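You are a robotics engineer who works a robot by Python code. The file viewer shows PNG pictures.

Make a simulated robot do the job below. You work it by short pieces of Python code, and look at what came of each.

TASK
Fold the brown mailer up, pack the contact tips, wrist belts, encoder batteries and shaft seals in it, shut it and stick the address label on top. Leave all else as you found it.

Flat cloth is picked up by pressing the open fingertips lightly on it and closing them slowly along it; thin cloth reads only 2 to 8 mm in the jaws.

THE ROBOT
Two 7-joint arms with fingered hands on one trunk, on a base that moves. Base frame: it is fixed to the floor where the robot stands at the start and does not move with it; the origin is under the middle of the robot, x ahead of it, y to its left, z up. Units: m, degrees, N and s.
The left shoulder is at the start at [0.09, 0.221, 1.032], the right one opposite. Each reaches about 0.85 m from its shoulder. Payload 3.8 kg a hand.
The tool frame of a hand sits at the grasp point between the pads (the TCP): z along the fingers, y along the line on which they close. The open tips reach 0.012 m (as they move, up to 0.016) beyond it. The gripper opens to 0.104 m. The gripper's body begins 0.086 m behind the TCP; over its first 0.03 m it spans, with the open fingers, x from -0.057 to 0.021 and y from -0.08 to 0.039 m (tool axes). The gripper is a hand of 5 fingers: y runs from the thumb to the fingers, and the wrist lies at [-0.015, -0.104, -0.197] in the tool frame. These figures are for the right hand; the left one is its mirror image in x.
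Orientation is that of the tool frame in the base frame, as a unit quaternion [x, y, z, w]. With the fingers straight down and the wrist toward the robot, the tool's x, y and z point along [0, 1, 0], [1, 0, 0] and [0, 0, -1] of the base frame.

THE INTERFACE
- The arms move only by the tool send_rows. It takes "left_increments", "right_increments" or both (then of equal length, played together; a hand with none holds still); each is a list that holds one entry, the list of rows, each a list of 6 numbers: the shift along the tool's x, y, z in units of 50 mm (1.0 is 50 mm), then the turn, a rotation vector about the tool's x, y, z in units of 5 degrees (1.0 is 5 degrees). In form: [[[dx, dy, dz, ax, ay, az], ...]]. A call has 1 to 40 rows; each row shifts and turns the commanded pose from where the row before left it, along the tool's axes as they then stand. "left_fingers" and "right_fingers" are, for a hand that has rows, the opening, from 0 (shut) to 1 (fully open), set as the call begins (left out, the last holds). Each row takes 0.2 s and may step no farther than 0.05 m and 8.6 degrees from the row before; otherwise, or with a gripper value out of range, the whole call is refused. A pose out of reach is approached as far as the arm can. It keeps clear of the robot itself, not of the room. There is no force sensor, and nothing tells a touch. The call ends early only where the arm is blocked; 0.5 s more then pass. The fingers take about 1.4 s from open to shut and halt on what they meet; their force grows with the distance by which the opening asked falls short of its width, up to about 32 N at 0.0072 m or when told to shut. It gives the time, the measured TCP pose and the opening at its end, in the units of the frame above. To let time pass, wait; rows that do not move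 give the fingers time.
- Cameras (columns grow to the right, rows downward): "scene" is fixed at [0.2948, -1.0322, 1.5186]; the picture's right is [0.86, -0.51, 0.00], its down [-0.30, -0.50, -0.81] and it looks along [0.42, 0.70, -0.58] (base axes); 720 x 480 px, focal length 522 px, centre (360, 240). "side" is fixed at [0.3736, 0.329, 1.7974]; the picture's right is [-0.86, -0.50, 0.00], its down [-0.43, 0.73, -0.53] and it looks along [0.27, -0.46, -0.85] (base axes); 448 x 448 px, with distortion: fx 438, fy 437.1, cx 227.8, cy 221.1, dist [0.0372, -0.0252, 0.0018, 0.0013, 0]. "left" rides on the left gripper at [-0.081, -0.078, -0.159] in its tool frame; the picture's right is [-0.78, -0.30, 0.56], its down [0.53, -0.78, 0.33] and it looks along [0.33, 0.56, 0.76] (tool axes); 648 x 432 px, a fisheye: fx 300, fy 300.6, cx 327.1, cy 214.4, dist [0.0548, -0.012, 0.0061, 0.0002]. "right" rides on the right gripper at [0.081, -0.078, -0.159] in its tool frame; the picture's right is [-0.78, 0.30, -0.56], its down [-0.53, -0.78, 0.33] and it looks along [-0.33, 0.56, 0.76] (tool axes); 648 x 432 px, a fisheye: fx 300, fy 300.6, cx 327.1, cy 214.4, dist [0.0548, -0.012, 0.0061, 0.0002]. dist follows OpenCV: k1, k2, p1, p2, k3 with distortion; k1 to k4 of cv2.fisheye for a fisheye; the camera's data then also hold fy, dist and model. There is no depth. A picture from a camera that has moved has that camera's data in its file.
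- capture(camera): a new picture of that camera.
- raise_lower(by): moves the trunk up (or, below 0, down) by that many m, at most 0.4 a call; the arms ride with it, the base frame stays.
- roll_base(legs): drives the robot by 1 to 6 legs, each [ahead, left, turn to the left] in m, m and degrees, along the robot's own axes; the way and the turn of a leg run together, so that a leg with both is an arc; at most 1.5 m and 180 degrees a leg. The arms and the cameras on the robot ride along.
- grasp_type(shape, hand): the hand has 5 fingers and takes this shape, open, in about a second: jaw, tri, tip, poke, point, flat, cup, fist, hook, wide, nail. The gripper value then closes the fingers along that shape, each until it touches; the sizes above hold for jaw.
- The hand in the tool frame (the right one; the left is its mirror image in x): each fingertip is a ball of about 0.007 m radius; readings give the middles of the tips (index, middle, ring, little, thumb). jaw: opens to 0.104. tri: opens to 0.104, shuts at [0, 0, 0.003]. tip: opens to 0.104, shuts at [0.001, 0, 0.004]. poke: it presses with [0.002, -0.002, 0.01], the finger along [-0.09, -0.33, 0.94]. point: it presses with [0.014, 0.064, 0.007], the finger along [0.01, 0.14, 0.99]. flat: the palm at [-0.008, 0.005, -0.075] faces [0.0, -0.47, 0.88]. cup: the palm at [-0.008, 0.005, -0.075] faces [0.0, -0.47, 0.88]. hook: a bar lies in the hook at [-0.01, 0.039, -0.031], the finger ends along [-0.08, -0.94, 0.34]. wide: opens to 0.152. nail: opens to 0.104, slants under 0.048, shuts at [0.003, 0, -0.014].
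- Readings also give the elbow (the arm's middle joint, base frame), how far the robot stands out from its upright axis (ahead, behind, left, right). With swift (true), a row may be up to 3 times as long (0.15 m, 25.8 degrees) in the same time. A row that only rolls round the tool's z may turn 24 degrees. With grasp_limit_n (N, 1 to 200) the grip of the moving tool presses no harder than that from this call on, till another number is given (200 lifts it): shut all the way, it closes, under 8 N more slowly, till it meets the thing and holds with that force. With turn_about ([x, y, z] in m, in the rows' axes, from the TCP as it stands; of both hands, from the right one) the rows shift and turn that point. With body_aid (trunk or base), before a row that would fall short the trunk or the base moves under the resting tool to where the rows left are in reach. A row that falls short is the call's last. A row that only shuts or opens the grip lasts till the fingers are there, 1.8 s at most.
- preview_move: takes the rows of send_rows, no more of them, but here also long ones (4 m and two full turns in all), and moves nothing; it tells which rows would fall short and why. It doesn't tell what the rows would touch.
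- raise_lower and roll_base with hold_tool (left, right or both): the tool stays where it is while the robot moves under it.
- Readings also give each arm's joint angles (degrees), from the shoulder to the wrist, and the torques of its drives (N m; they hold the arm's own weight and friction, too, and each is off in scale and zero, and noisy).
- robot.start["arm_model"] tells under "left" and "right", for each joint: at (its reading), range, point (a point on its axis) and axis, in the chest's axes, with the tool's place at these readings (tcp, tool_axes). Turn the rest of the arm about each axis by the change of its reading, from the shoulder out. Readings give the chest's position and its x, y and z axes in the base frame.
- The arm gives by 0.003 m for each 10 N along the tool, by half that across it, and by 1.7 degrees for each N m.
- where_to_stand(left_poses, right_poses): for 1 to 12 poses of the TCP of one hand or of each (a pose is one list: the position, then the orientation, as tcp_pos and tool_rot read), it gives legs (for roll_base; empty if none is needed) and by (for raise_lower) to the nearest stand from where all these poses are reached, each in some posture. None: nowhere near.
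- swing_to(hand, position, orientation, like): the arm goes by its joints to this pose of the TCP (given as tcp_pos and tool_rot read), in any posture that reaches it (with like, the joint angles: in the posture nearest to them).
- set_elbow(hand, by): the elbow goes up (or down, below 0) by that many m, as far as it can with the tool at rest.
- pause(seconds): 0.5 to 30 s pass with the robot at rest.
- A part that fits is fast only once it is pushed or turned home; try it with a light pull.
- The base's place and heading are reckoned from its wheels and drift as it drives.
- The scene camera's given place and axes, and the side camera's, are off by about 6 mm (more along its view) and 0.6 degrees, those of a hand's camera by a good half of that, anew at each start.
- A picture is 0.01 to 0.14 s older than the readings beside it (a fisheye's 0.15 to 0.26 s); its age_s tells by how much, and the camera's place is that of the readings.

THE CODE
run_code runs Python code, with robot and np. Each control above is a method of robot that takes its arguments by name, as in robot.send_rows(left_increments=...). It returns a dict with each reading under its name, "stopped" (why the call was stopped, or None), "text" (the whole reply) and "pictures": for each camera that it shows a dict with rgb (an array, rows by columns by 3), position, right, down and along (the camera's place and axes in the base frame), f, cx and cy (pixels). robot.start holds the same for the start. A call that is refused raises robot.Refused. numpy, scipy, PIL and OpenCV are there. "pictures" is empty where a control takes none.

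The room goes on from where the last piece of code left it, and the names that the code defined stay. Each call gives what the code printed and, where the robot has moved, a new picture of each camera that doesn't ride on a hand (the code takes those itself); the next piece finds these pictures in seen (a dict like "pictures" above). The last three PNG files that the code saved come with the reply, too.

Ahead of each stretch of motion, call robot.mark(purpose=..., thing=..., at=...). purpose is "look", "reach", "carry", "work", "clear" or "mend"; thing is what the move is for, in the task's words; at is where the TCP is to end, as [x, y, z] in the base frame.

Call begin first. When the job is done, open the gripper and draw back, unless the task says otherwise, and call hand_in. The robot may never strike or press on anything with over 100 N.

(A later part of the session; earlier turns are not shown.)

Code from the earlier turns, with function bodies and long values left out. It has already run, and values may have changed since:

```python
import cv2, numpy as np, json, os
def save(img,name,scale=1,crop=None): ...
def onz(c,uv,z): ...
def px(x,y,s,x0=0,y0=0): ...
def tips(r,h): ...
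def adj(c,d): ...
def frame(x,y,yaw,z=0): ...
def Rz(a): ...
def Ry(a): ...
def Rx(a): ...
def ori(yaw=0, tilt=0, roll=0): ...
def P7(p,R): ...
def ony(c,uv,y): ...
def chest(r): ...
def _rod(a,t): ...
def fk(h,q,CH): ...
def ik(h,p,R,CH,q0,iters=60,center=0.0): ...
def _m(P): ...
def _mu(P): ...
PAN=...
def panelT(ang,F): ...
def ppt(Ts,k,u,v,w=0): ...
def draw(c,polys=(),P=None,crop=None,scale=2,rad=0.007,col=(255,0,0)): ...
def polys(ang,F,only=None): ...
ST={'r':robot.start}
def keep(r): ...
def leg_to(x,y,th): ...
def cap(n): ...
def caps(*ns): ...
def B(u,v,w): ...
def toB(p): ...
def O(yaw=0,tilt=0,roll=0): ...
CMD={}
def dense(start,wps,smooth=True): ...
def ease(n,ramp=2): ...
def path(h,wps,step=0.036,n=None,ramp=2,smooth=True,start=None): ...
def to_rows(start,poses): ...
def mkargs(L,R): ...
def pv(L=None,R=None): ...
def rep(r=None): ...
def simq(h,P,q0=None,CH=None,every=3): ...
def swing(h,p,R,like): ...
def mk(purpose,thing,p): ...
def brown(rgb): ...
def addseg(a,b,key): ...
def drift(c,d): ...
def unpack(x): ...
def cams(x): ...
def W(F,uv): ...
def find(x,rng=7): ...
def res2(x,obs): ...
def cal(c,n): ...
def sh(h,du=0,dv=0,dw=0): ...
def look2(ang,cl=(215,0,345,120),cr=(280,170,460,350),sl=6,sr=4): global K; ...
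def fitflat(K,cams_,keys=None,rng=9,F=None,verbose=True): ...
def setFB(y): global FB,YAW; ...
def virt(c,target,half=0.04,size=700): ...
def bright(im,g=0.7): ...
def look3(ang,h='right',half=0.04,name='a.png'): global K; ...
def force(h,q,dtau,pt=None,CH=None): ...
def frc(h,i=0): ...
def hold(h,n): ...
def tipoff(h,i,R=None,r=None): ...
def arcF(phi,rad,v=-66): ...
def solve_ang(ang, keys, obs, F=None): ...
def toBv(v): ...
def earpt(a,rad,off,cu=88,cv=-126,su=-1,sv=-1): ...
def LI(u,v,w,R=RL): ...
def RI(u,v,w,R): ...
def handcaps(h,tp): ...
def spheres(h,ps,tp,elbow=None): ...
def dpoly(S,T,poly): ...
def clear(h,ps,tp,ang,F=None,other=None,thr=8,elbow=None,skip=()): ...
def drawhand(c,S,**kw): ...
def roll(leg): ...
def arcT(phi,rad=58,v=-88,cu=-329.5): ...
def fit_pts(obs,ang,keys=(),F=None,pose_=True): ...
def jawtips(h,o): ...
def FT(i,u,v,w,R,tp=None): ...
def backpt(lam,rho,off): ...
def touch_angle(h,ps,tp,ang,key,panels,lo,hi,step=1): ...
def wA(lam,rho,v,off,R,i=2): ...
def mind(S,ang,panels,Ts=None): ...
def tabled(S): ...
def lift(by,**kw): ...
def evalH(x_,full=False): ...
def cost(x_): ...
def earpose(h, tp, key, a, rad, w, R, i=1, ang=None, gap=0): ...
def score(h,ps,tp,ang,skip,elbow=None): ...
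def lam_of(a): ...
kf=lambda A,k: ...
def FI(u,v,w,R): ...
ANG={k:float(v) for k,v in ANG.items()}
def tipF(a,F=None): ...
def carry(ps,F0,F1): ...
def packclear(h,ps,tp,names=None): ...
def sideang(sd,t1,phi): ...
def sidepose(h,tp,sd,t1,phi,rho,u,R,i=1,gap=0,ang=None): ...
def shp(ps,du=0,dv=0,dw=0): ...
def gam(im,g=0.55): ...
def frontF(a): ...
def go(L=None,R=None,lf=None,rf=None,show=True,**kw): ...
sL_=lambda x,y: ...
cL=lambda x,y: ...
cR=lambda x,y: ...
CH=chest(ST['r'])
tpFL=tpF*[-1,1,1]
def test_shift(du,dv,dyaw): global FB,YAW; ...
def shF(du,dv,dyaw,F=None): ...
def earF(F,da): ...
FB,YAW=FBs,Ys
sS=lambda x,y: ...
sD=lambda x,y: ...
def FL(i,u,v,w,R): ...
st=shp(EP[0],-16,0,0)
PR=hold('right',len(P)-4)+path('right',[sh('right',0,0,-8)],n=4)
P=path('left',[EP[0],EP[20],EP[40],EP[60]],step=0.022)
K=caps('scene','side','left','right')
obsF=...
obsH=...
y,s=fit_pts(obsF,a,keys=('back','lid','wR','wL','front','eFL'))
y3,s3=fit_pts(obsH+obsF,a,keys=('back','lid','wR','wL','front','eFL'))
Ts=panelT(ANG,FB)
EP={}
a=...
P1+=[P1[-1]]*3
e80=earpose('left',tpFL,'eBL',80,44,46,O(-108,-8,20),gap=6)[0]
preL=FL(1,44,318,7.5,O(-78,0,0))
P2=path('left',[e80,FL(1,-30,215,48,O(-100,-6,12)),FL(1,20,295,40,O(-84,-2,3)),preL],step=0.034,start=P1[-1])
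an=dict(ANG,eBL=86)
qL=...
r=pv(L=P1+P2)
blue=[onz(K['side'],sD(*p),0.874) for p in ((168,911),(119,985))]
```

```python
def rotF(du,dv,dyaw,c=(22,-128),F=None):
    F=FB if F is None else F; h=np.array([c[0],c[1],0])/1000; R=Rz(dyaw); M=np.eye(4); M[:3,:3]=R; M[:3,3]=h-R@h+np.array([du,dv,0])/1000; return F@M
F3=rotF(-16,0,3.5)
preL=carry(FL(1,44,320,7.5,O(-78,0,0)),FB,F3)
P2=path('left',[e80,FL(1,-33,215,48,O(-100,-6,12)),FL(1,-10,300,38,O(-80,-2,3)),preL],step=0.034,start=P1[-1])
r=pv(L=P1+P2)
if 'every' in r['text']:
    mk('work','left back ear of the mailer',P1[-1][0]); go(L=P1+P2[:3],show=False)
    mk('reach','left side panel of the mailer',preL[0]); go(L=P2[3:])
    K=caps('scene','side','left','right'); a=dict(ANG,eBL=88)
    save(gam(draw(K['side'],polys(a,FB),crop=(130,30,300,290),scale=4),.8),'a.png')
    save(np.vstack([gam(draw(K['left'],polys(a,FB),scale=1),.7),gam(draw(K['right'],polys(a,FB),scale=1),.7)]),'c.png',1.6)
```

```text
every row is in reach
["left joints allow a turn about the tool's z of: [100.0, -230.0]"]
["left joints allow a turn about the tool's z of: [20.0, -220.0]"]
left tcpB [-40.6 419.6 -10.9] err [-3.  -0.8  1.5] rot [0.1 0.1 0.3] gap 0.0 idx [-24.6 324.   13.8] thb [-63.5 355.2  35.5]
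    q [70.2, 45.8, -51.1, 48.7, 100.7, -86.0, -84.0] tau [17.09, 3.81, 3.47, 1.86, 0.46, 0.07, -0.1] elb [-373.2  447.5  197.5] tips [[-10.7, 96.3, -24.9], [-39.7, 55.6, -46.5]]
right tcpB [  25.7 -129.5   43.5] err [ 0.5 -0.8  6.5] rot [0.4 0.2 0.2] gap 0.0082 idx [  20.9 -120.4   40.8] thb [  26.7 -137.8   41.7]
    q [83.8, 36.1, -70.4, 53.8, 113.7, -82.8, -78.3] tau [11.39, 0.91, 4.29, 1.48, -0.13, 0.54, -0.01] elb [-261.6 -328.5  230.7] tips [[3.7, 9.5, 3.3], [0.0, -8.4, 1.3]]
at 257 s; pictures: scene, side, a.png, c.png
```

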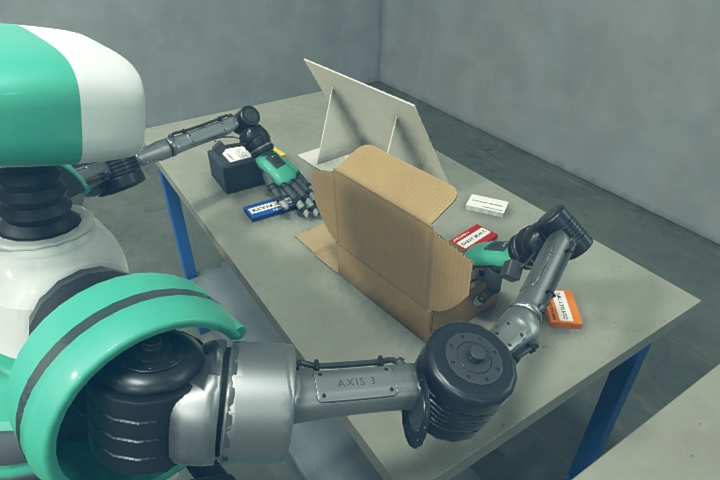

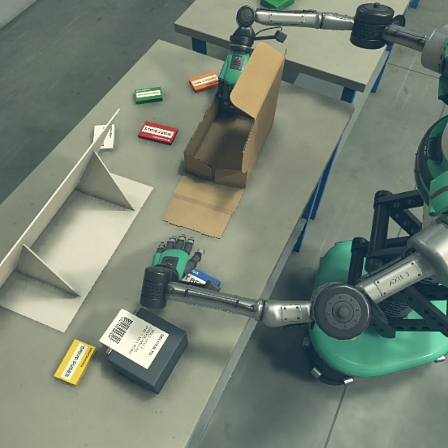

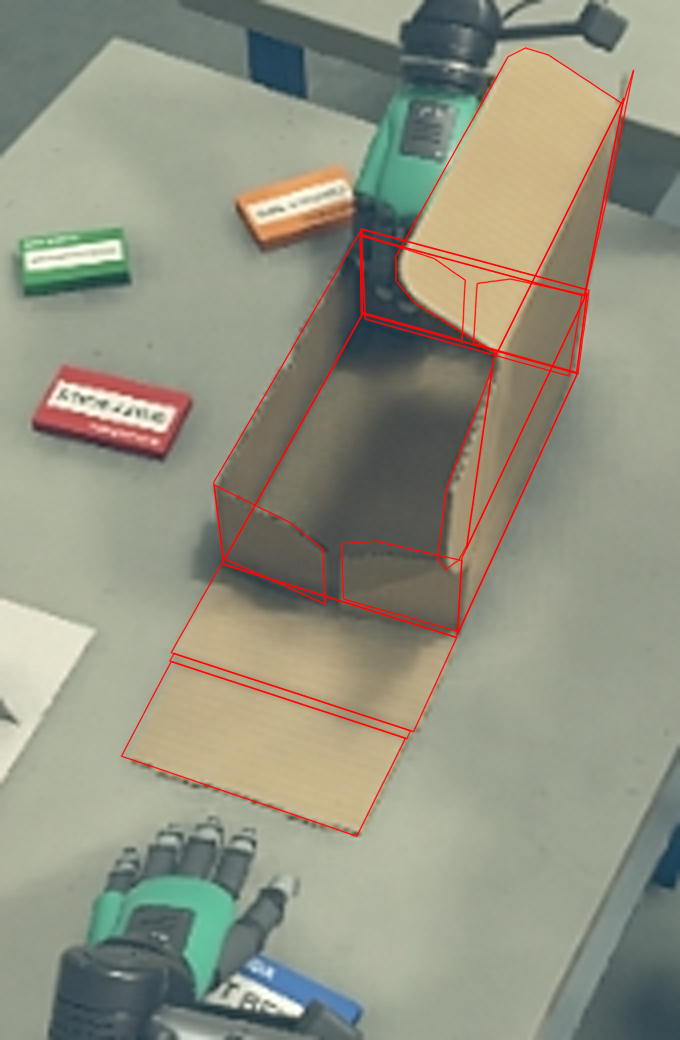

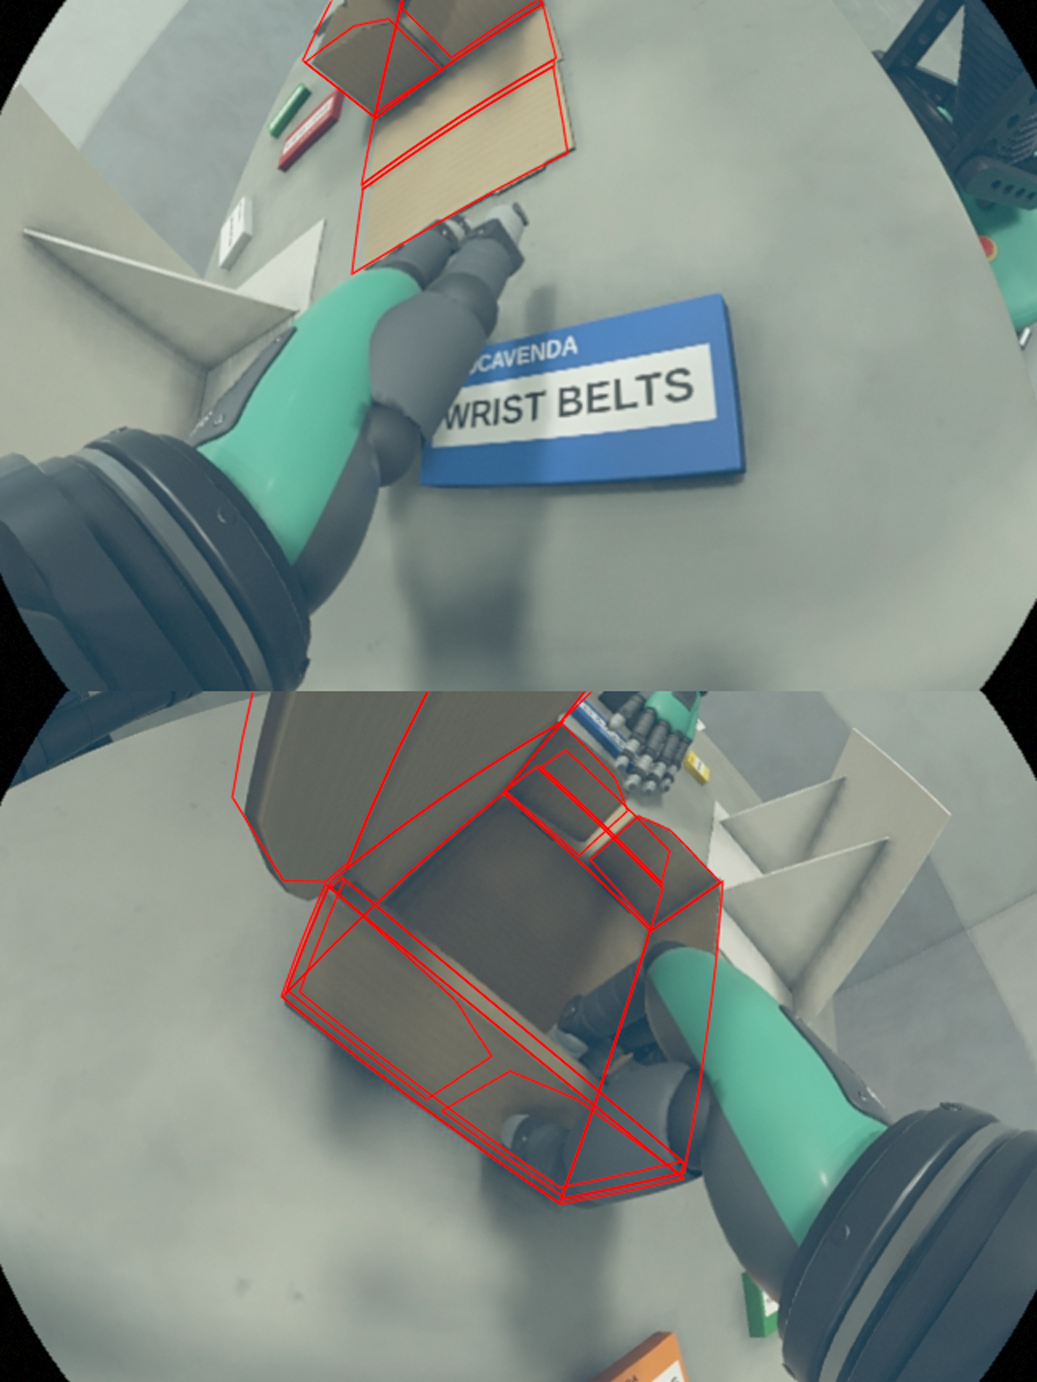

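```python
ANG.update(eBL=95)
G0=sh('right',0,0,6.8); F0=FB.copy()
ts=ease(9,2)
Fs=[tipF(15*np.clip((t-0.15)/0.85,0,1),rotF(-16*min(1,t*1.5),0,3.5*min(1,t*1.5))) for t in ts]
PR=[G0]+[carry(G0,F0,F) for F in Fs]
qR=ST['r']['right_joint angles']; q_,ep,er,pts=ik('right',*PR[-1],CH,qR,center=0.03); print(np.round(q_),clear('right',PR[-1],jawtips('right',0.03),ANG,F=Fs[-1],thr=25,elbow=pts[3],skip=('sR','rR','iR','eFR')))
r=pv(R=PR)
if 'every' in r['text']:
    mk('work','mailer (tip it back)',PR[-1][0]); r=go(R=PR)
    setFB([F3[0,3],F3[1,3],YAW+3.5]); F15=tipF(15)
    K=caps('scene','side','left','right')
    save(gam(draw(K['side'],polys(ANG,F15),crop=(130,30,320,290),scale=4),.8),'a.png')
    save(gam(draw(K['scene'],polys(ANG,F15),crop=(240,140,520,370),scale=3),.8),'b.png')
    save(np.vstack([gam(draw(K['left'],polys(ANG,F15),scale=1),.7),gam(draw(K['right'],polys(ANG,F15),scale=1),.7)]),'c.png',1.6)
```

```text
[ 80.  52. -67.  83. 109. -70. -76.] front:litP13,litD11 eBR:idxP25,idxD15,thb24
every row is in reach
["right joints allow a turn about the tool's z of: [220.0, -110.0]"]
left tcpB [-39.4 418.8 -11.5] err [-1.8 -1.6  0.9] rot [0.2 0.1 0.2] gap 0.0 idx [-23.6 323.1  13. ] thb [-62.5 354.4  34.8]
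    q [70.3, 45.8, -51.1, 48.7, 100.6, -86.0, -84.1] tau [16.38, 4.69, 3.54, 2.32, 0.62, 0.02, -0.02] elb [-373.2  447.5  197.5] tips [[-10.7, 96.3, -24.9], [-39.7, 55.6, -46.5]]
right tcpB [  -6.1 -131.1   73.5] err [ 0.3 -1.7  2.3] rot [ 0.2  0.  -0.2] gap 0.0074 idx [ -14.5 -122.2   69.3] thb [  -5.6 -138.5   70.9]
    q [81.2, 52.7, -69.2, 83.6, 110.7, -69.5, -76.3] tau [13.88, 1.82, 9.53, 2.02, 0.89, 0.46, 0.09] elb [-312.4 -399.4  236.2] tips [[7.6, 10.2, 2.6], [1.5, -7.4, 2.1]]
at 259 s; pictures: scene, side, a.png, b.png, c.png
```

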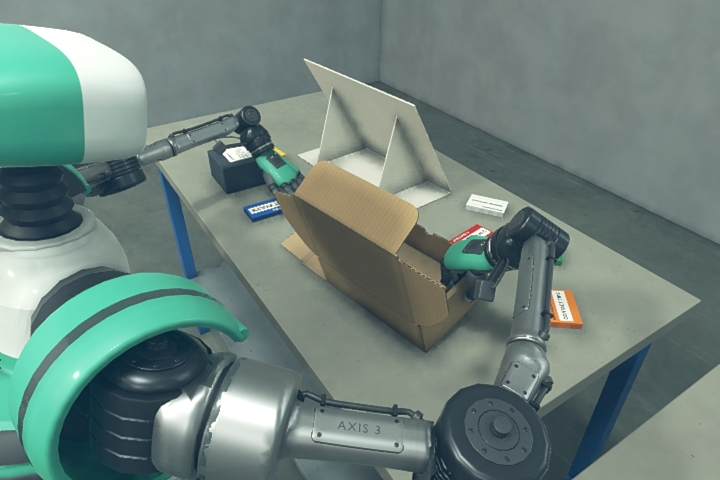

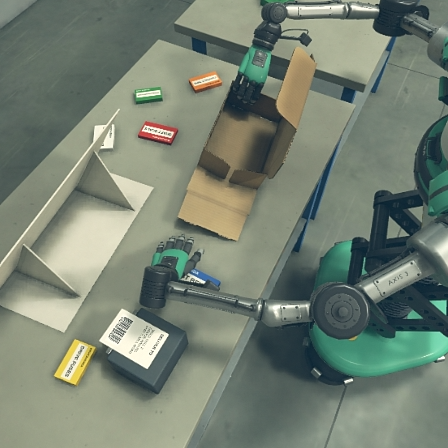

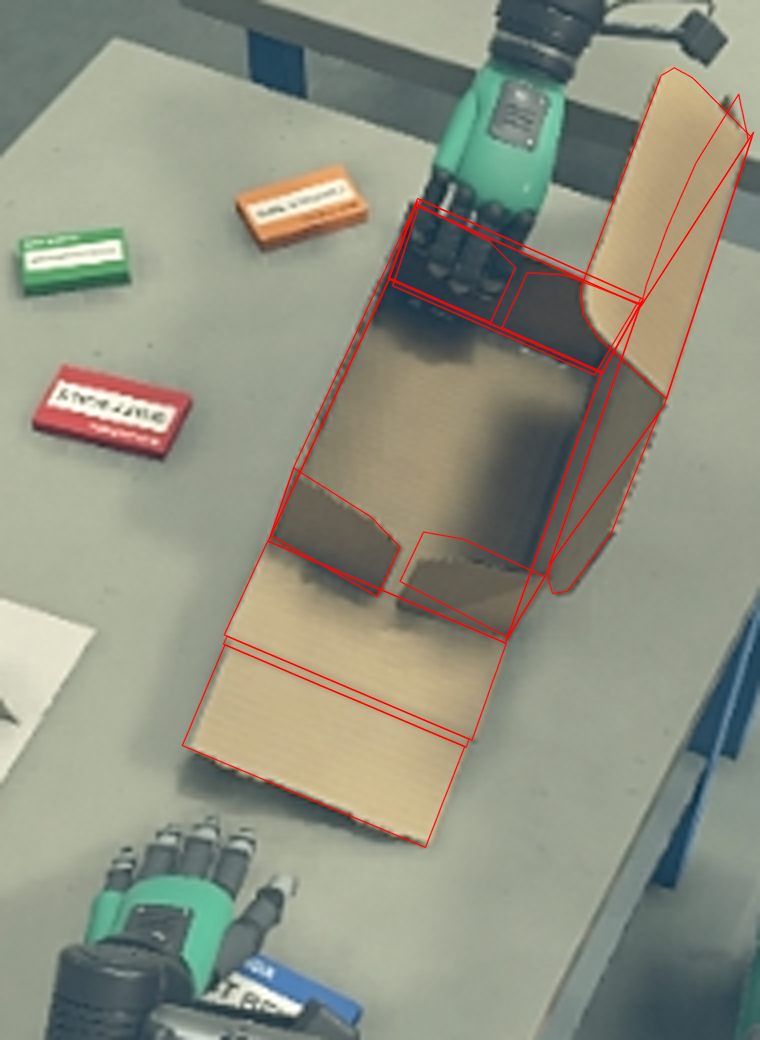

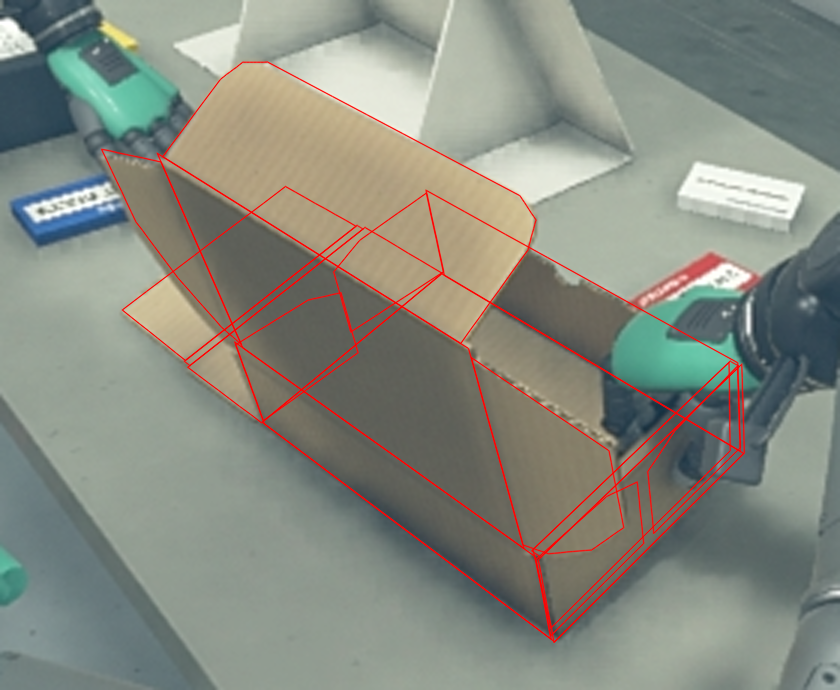

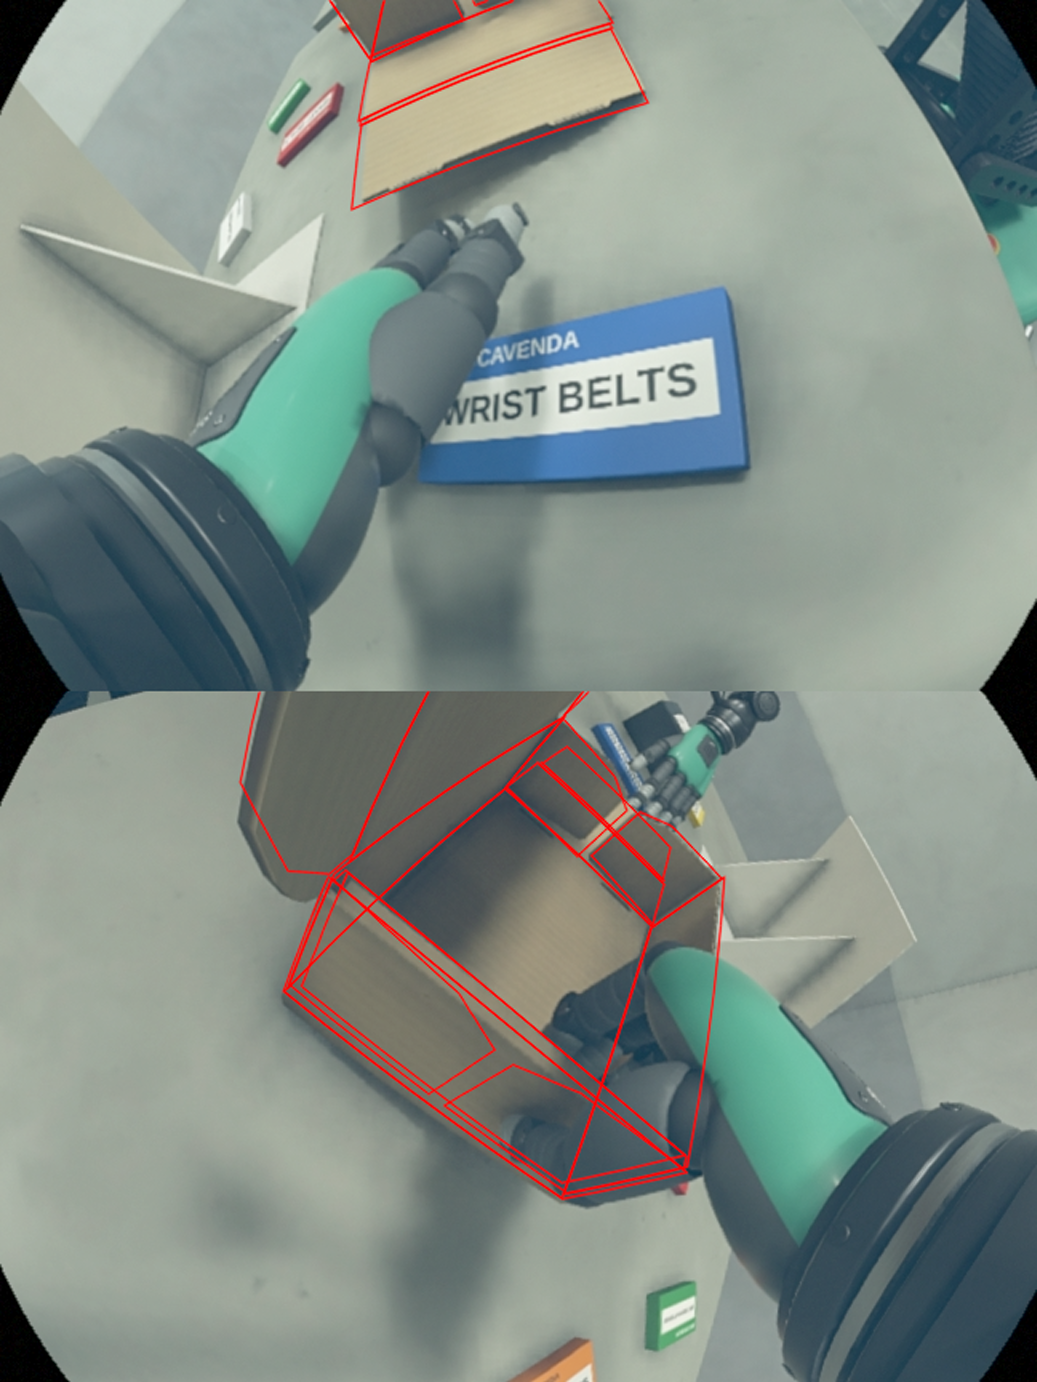

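```python
ANG.update(eBL=80)
ins=FL(1,46,264,7,O(-83,3,0)); PL=path('left',[ins],n=6)
Gflat=carry(G0,F0,F3)
PR=[carry(Gflat,FB,tipF(15*(1-t)+0.8*t)) for t in ease(6,2)]
hr=(B(34,-111,0),O(96,1,-4))
q_,ep,er,pts=ik('right',*shp(hr,0,0,10),CH,ST['r']['right_joint angles'],center=0.03); print(np.round(q_),clear('right',shp(hr,0,0,10),jawtips('right',1),ANG,thr=22,elbow=pts[3]),packclear('right',shp(hr,0,0,10),jawtips('right',1)))
r=pv(L=PL)
if 'every' in r['text']:
    mk('reach','left side panel of the mailer',ins[0]); go(L=PL,show=False)
    mk('work','mailer (set it level)',PR[-1][0]); go(R=PR,show=False)
    PR=hold('right',3)+path('right',[(B(32,-114,26),hr[1]),hr],n=7)
    mk('work','base of the mailer (hold it down)',B(34,-111,10)); r=go(R=PR,rf=1.0)
    print((np.array(r['right_fingertips'])*1000).round(1).tolist())
    K=caps('scene','side','left','right')
    save(gam(draw(K['side'],polys(ANG,FB),crop=(130,30,320,290),scale=4),.8),'a.png')
    save(gam(draw(K['scene'],polys(ANG,FB),crop=(260,140,520,370),scale=4),.8),'b.png')
    save(np.vstack([gam(draw(K['left'],polys(ANG,FB),scale=1),.7),gam(K['right']['rgb'],.6)]),'c.png',1.6)
```

```text
[ 80.  37. -71.  61. 110. -76. -79.] base:idxD0,midD0,rngD5 front:rngD22,litP7,litD8,palm11 eFR:palm18,thbB14 wR:cam11 sR:palm11,thbB10,thb20 rR:palm7,thbB11 iR:palm8,thbB18 table:thb0 
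every row is in reach
["left joints allow a turn about the tool's z of: [10.0, -220.0]"]
["right joints allow a turn about the tool's z of: [240.0, -40.0]"]
["right joints allow a turn about the tool's z of: [240.0, -40.0]"]
left tcpB [ 20.8 367.3 -17. ] err [-2.3 -0.   1.4] rot [-0.1  0.3  0.4] gap 0.0002 idx [ 21.5 269.8  14.3] thb [-11.5 309.7  32.6]
    q [71.2, 40.3, -53.3, 46.5, 102.9, -85.5, -86.1] tau [17.66, 2.74, 4.09, 2.27, 0.65, -0.02, -0.03] elb [-307.4  449.   193.1] tips [[-11.9, 98.3, -26.0], [-39.7, 55.6, -46.5]]
right tcpB [  33.2 -112.     8.3] err [-0.8 -1.   8.3] rot [ 1.5 -0.4  0.1] gap 0.0946 idx [ 21.3 -55.6   7.4] thb [  39.7 -172.4    3.6]
    q [80.0, 37.7, -72.2, 60.4, 112.3, -75.3, -81.0] tau [9.63, 0.5, 3.08, 2.25, -0.5, 0.18, 0.08] elb [-267.  -324.   217.4] tips [[6.0, 57.2, 2.8], [0.2, -60.9, 2.1]]
[[6.0, 57.2, 2.8], [-11.2, 59.3, 3.0], [-27.0, 60.0, -0.1], [-43.0, 56.9, -18.7], [0.2, -60.9, 2.1]]
at 271 s; pictures: scene, side, a.png, b.png, c.png
```

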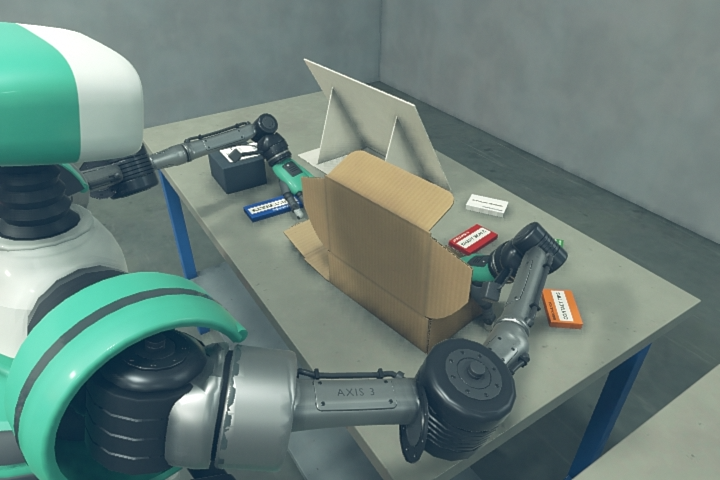

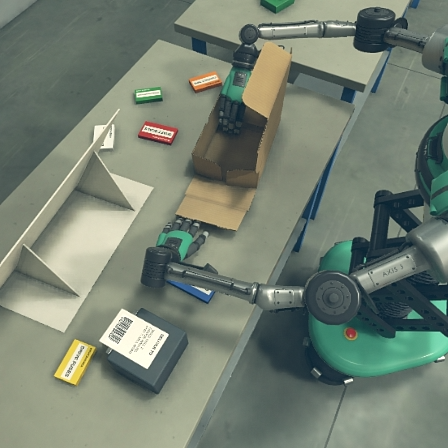

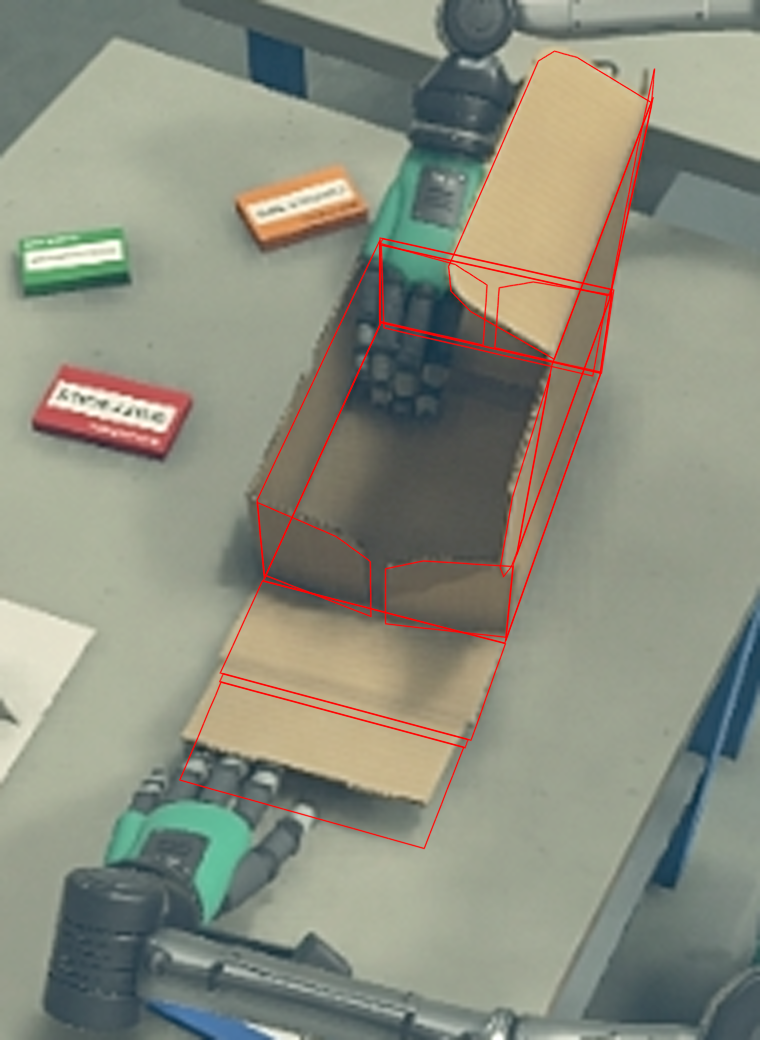

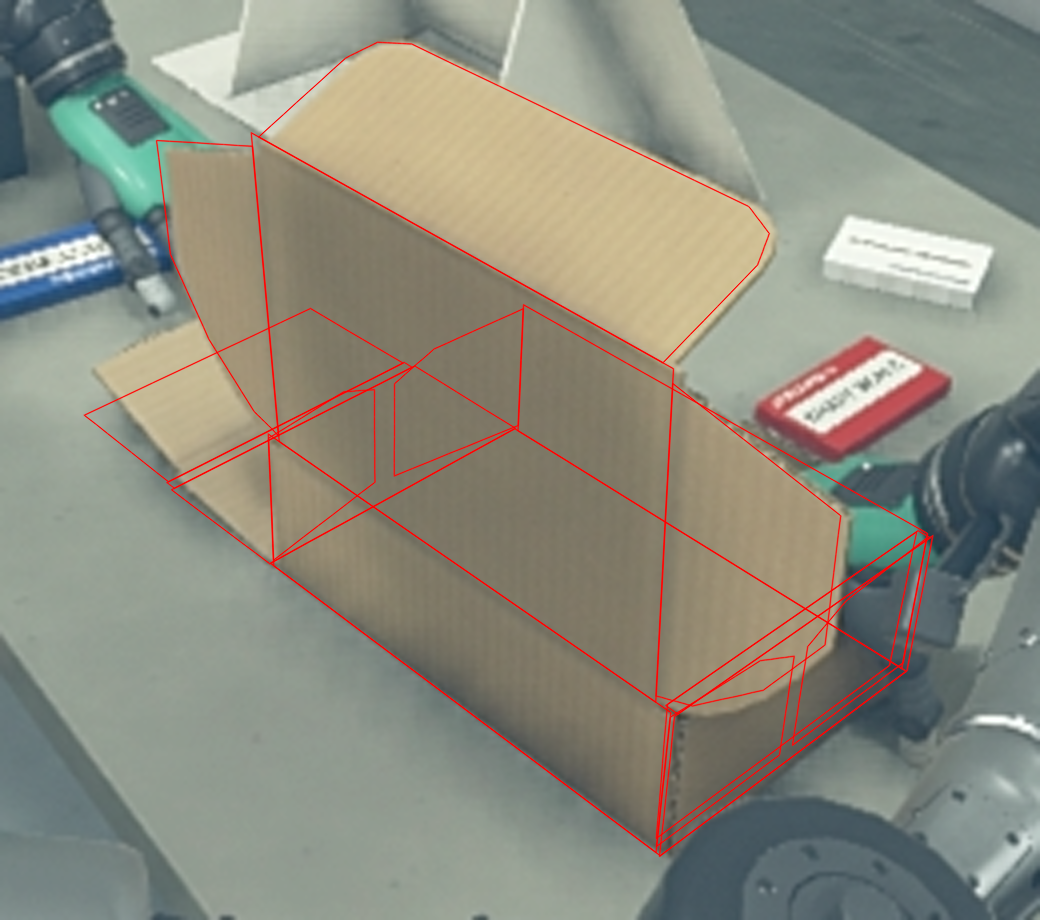

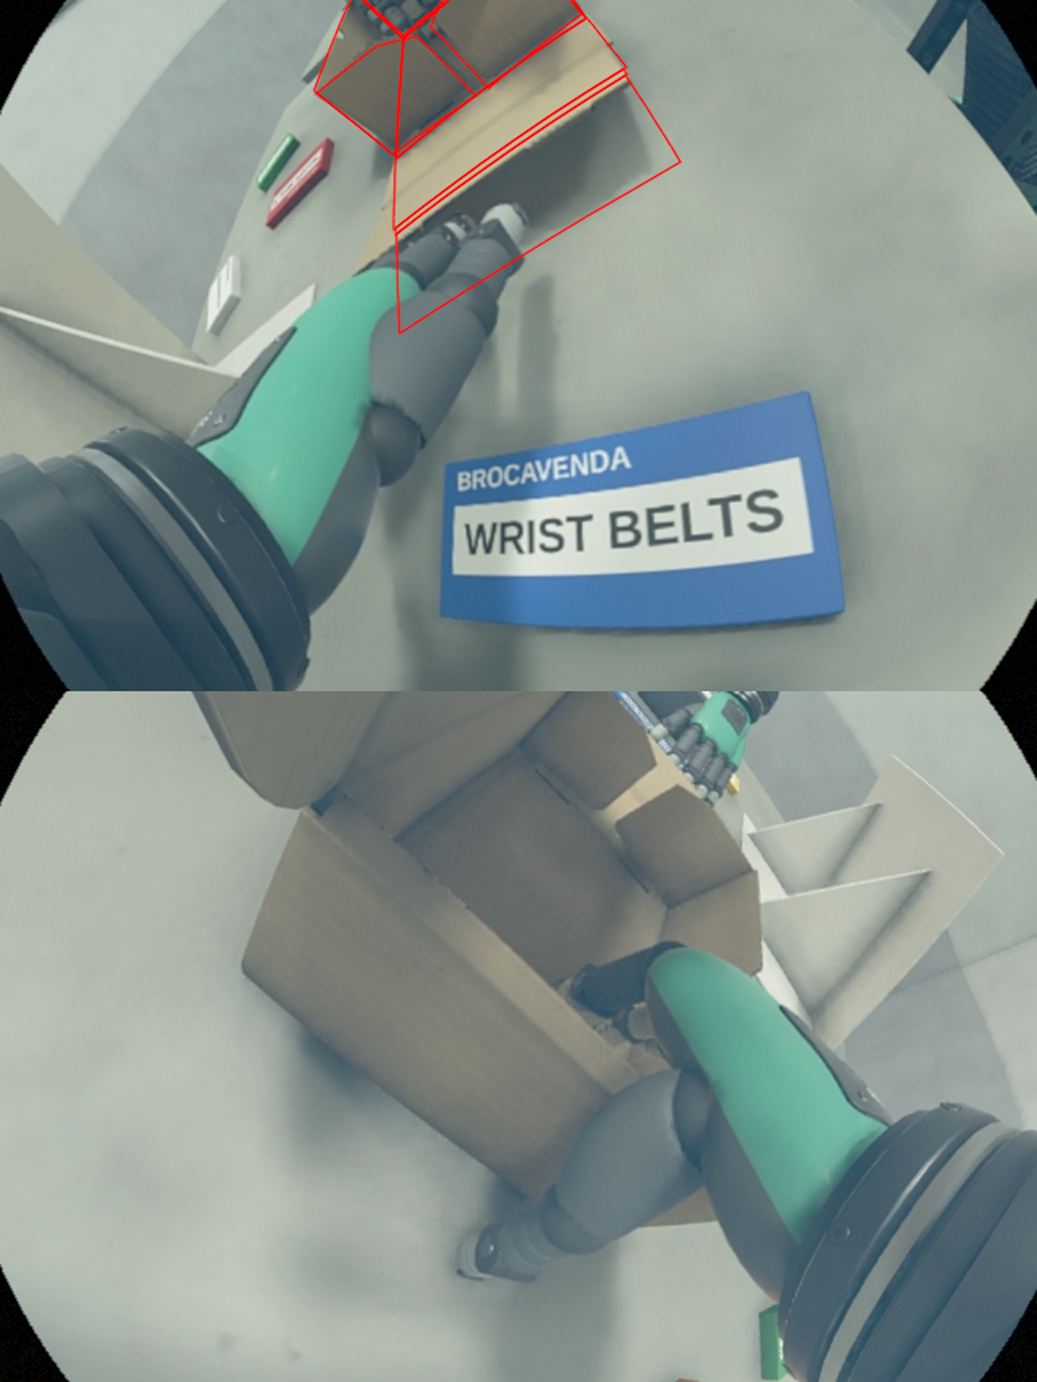

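```python
save(gam(cv2.resize(K['side']['rgb'][70:190,180:290],None,fx=8,fy=8,interpolation=cv2.INTER_CUBIC),.5),'a.png')
v=virt(K['right'],B(-30,-110,60),0.10,900); save(gam(v['rgb'],.5),'b.png')
v=virt(K['scene'],B(-40,-130,50),0.09,800); save(gam(v['rgb'],.6),'c.png')
```

```text
at 271 s; pictures: a.png, b.png, c.png
```

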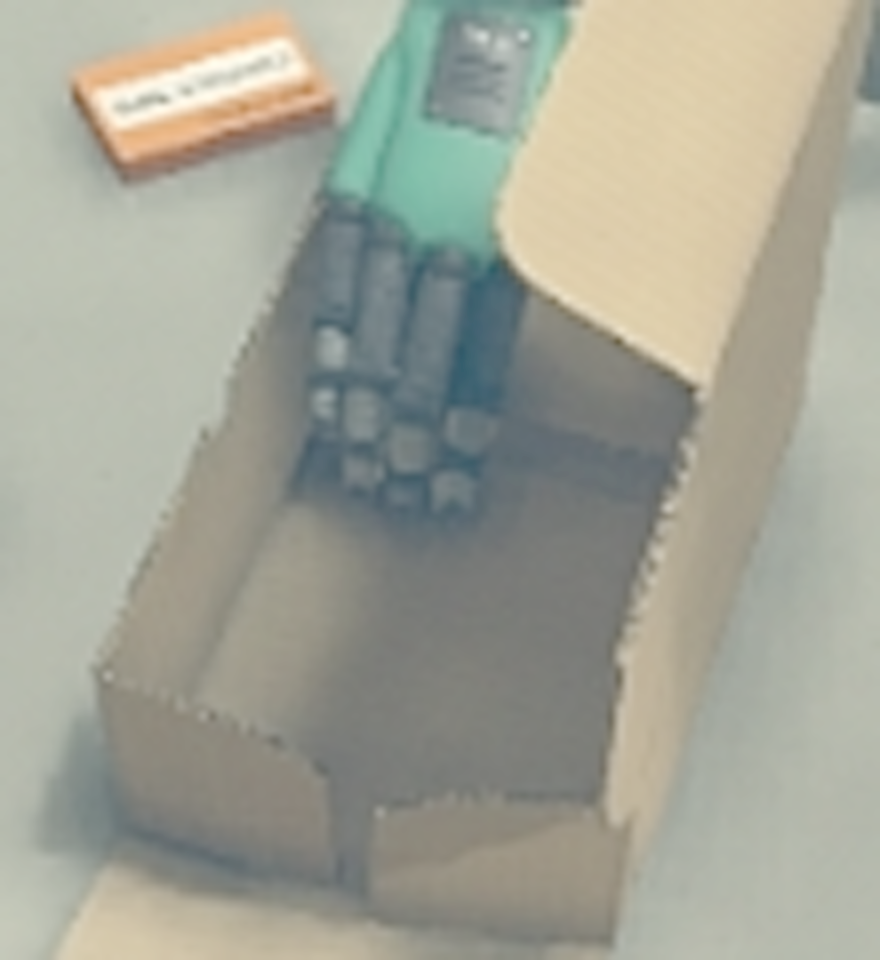

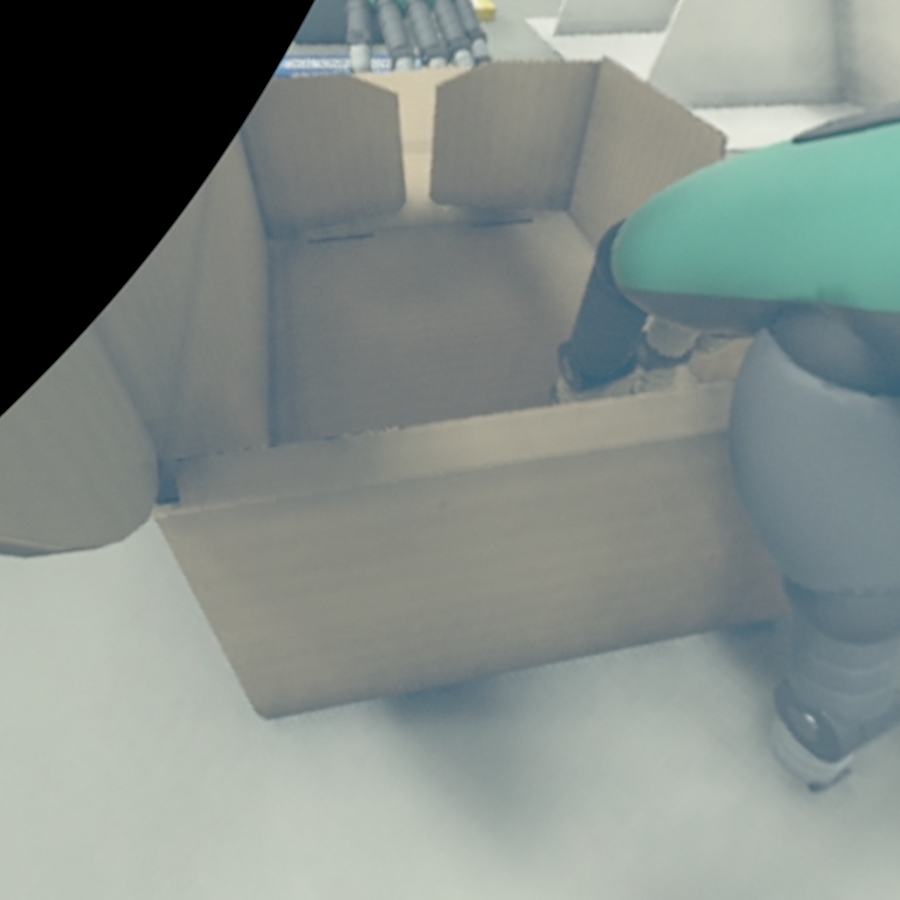

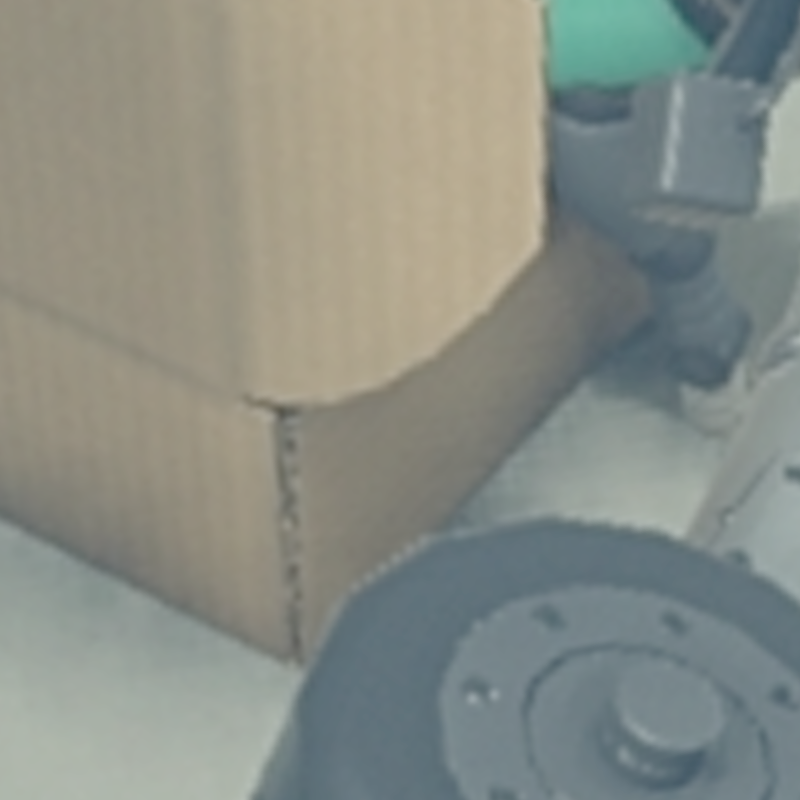

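```python
sS=lambda x,y:px(x,y,4,260,140); sD=lambda x,y:px(x,y,4,130,30)
obs=[(K['side'],'lid',-329.5,118,sD(549,358)),(K['side'],'lid',-329.5,-118,sD(649,100)),(K['side'],'front',164.5,126,sD(249,494)),(K['side'],'eFL',146,206,sD(364,548)),(K['side'],'iL',80,293,sD(184,737)),(K['side'],'iL',-80,293,sD(426,804)),(K['side'],'eBL',-146,206,sD(387,567)),
(K['scene'],'lid',-329.5,-118,sS(680,372)),(K['scene'],'back',-164.5,-126,sS(674,714)),(K['scene'],'wR',-298,-188,sS(850,515)),(K['scene'],'wL',-298,188,sS(166,150)),(K['scene'],'base',-84.5,126,sS(275,562)),(K['scene'],'iL',-80,293,sS(93,371)),(K['scene'],'base',-84.5,-126,sS(668,853)),
(K['right'],'sR',-85,-128.5,cR(243,970)),(K['right'],'sR',-85,-208.5,cR(300,812)),(K['right'],'front',164.5,126,cR(757,869)),(K['left'],'front',164.5,126,cL(314,92)),(K['left'],'iL',-80,293,cL(628,78))]
y,s=fit_pts(obs,dict(ANG,sL=6,iL=14),keys=('back','lid','wR','wL','front','eFL','eBL','sL','iL','sR')); print(toB(np.r_[y[:2],.862]))
Fn=frame(*y,.862); ims=[]
for phi in (270,245,230):
    a=dict(ANG,**s); a.update(rR=(phi-s['sR'])/2,iR=(phi-s['sR'])/2)
    ims.append(gam(draw(K['side'],polys(a,Fn,only=['iR','front']),crop=(200,80,290,160),scale=6),.5))
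save(np.hstack(ims),'a.png')
```

```text
[ 0.7573 -0.4158 12.1513 88.157  -0.6421  8.9346 -0.6285 86.9023 82.4018 76.2777  2.2394 24.1877 88.2701] [ 1.1  0.2  1.  -2.1  0.4 -0.4  0.3  0.2 -1.1 -1.8  1.  -1.5  0.1  0.   1.3  0.3  1.1  1.3  1.1  1.1 -0.7 -1.6  1.7  1.7  0.1 -1.3 -0.2  0.8  0.2 -2.3  0.4
  0.6 -1.1 -1.5 -2.7  0.6  0.6  0.7]
[ 1.6 -4.7  0. ]
at 271 s; pictures: a.png
```

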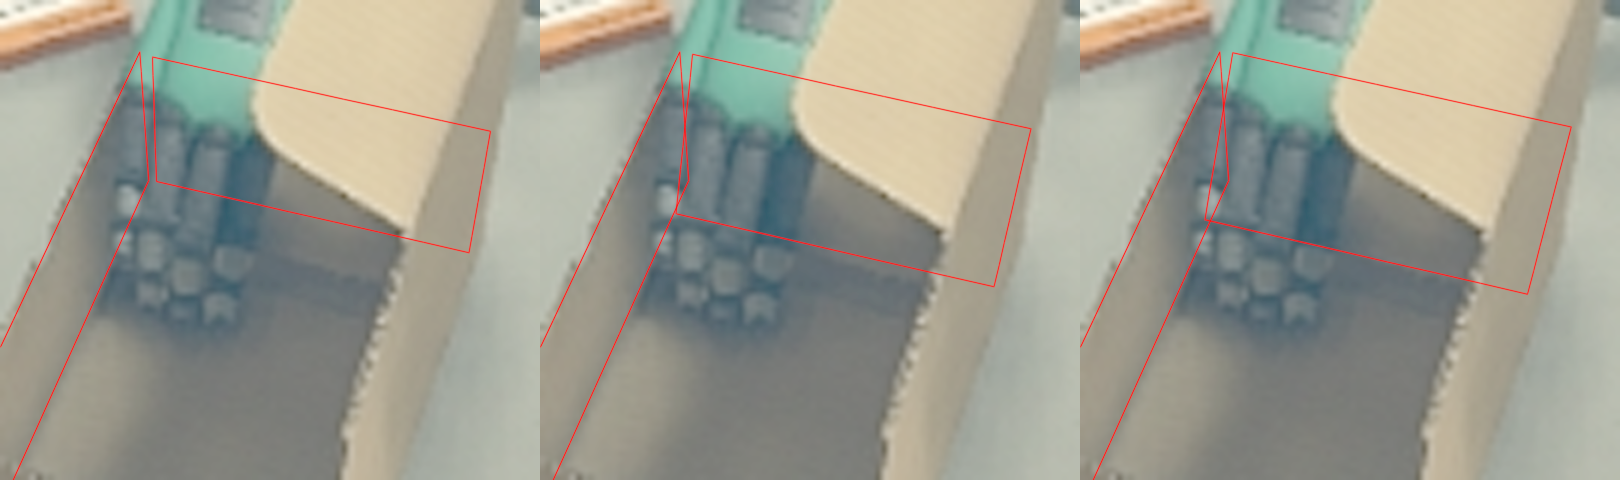

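```python
setFB(y); ANG.update({k:float(s[k]) for k in ('back','lid','wR','wL','front','eFL','eBL')}); ANG.update(sR=88,rR=50,iR=88)
CH=chest(ST['r']); qL=ST['r']['left_joint angles']; W_=[]
for t1,phi,rho,hd,tl in [(10,30,44,85,5),(20,43,33,87,5),(35,59,29,88,5),(52,76,28,89,5),(70,93,30,90,9),(90,114,32,90,15)]:
    ps,nm,an=sidepose('left',tpFL,1,t1,phi,rho,38,O(-hd,tl,0)); W_.append(shp(ps,0,0,-1.5))
    qL,ep,er,pts=ik('left',*ps,CH,qL,center=0.03); print(t1,nm,toB(ps[0]+ps[1]@tpFL[1]),np.round(qL),round(ep*1000,1),clear('left',ps,tpFL,an,thr=10,elbow=pts[3]))
print(toB(tips(ST['r'],'left')[1]))
PL=path('left',W_,step=0.017); print(len(PL)); r=pv(L=PL)
if 'every' in r['text']:
    mk('work','left side wall of the mailer',W_[-1][0]); go(L=PL)
    K=caps('scene','side','left','right'); a=dict(ANG,eBL=88,eFL=88,**sideang(1,89,112))
    save(gam(draw(K['side'],polys(a,FB),crop=(130,30,320,290),scale=4),.8),'a.png')
    save(gam(draw(K['scene'],polys(a,FB),crop=(260,140,520,370),scale=4),.8),'b.png')
    save(np.vstack([gam(draw(K['left'],polys(a,FB),scale=1),.7),gam(K['right']['rgb'],.6)]),'c.png',1.6)
```

```text
10 midD [ 38.  260.9  21.9] [ 72.  40. -52.  46. 104. -87. -88.] 0.0 iL:idxP4,idxD1,midP1,midD0,rngD9
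20 midP [ 38.  241.8  44.3] [ 74.  38. -53.  47. 104. -89. -85.] 0.0 iL:idxP0,idxD2,midP0,midD1,rngD8
35 midD [ 38.  221.5  70.6] [ 76.  38. -53.  50. 104. -90. -82.] 0.0 iL:idxD7,midP9,midD0,rngD7
52 midD [ 38.  196.6  93.8] [ 78.  37. -54.  53. 104. -90. -78.] 0.0 iL:idxD9,midD0,rngD9
70 midD [ 38.  164.7 112.1] [ 78.  35. -53.  54. 106. -90. -77.] 0.0 iL:midD0,rngD9
90 midD [ 38.  122.8 119.5] [ 74.  32. -50.  55. 109. -86. -75.] 0.0 iL:midD0,rngD9
[ 44.2 268.8   8.3]
14
every row is in reach
["left joints allow a turn about the tool's z of: [30.0, -220.0]"]
left tcpB [ 24.7 220.   74.5] err [-3.2 -0.5  3.3] rot [-0.5 -0.1  0.3] gap 0.0958 idx [ 13.  133.7 123.5] thb [-14.9 178.7 134.1]
    q [73.5, 33.0, -49.7, 57.5, 108.9, -85.4, -74.1] tau [17.66, 1.39, 3.42, 2.96, 0.76, 0.21, -0.04] elb [-282.4  423.3  197.7] tips [[-12.0, 96.2, -24.2], [-39.7, 55.6, -46.5]]
right tcpB [  31.5 -105.5    9.2] err [-0.6  0.9  9.2] rot [ 1.5 -0.4  0.2] gap 0.0914 idx [ 19.9 -48.4   8.5] thb [  38.5 -162.     6.6]
    q [80.0, 37.7, -72.2, 60.4, 112.4, -75.4, -81.1] tau [8.75, 0.93, 3.11, 1.7, -0.49, 0.12, 0.08] elb [-272.5 -314.8  216.9] tips [[5.7, 57.9, 2.7], [-0.9, -57.0, 0.3]]
at 277 s; pictures: scene, side, a.png, b.png, c.png
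```

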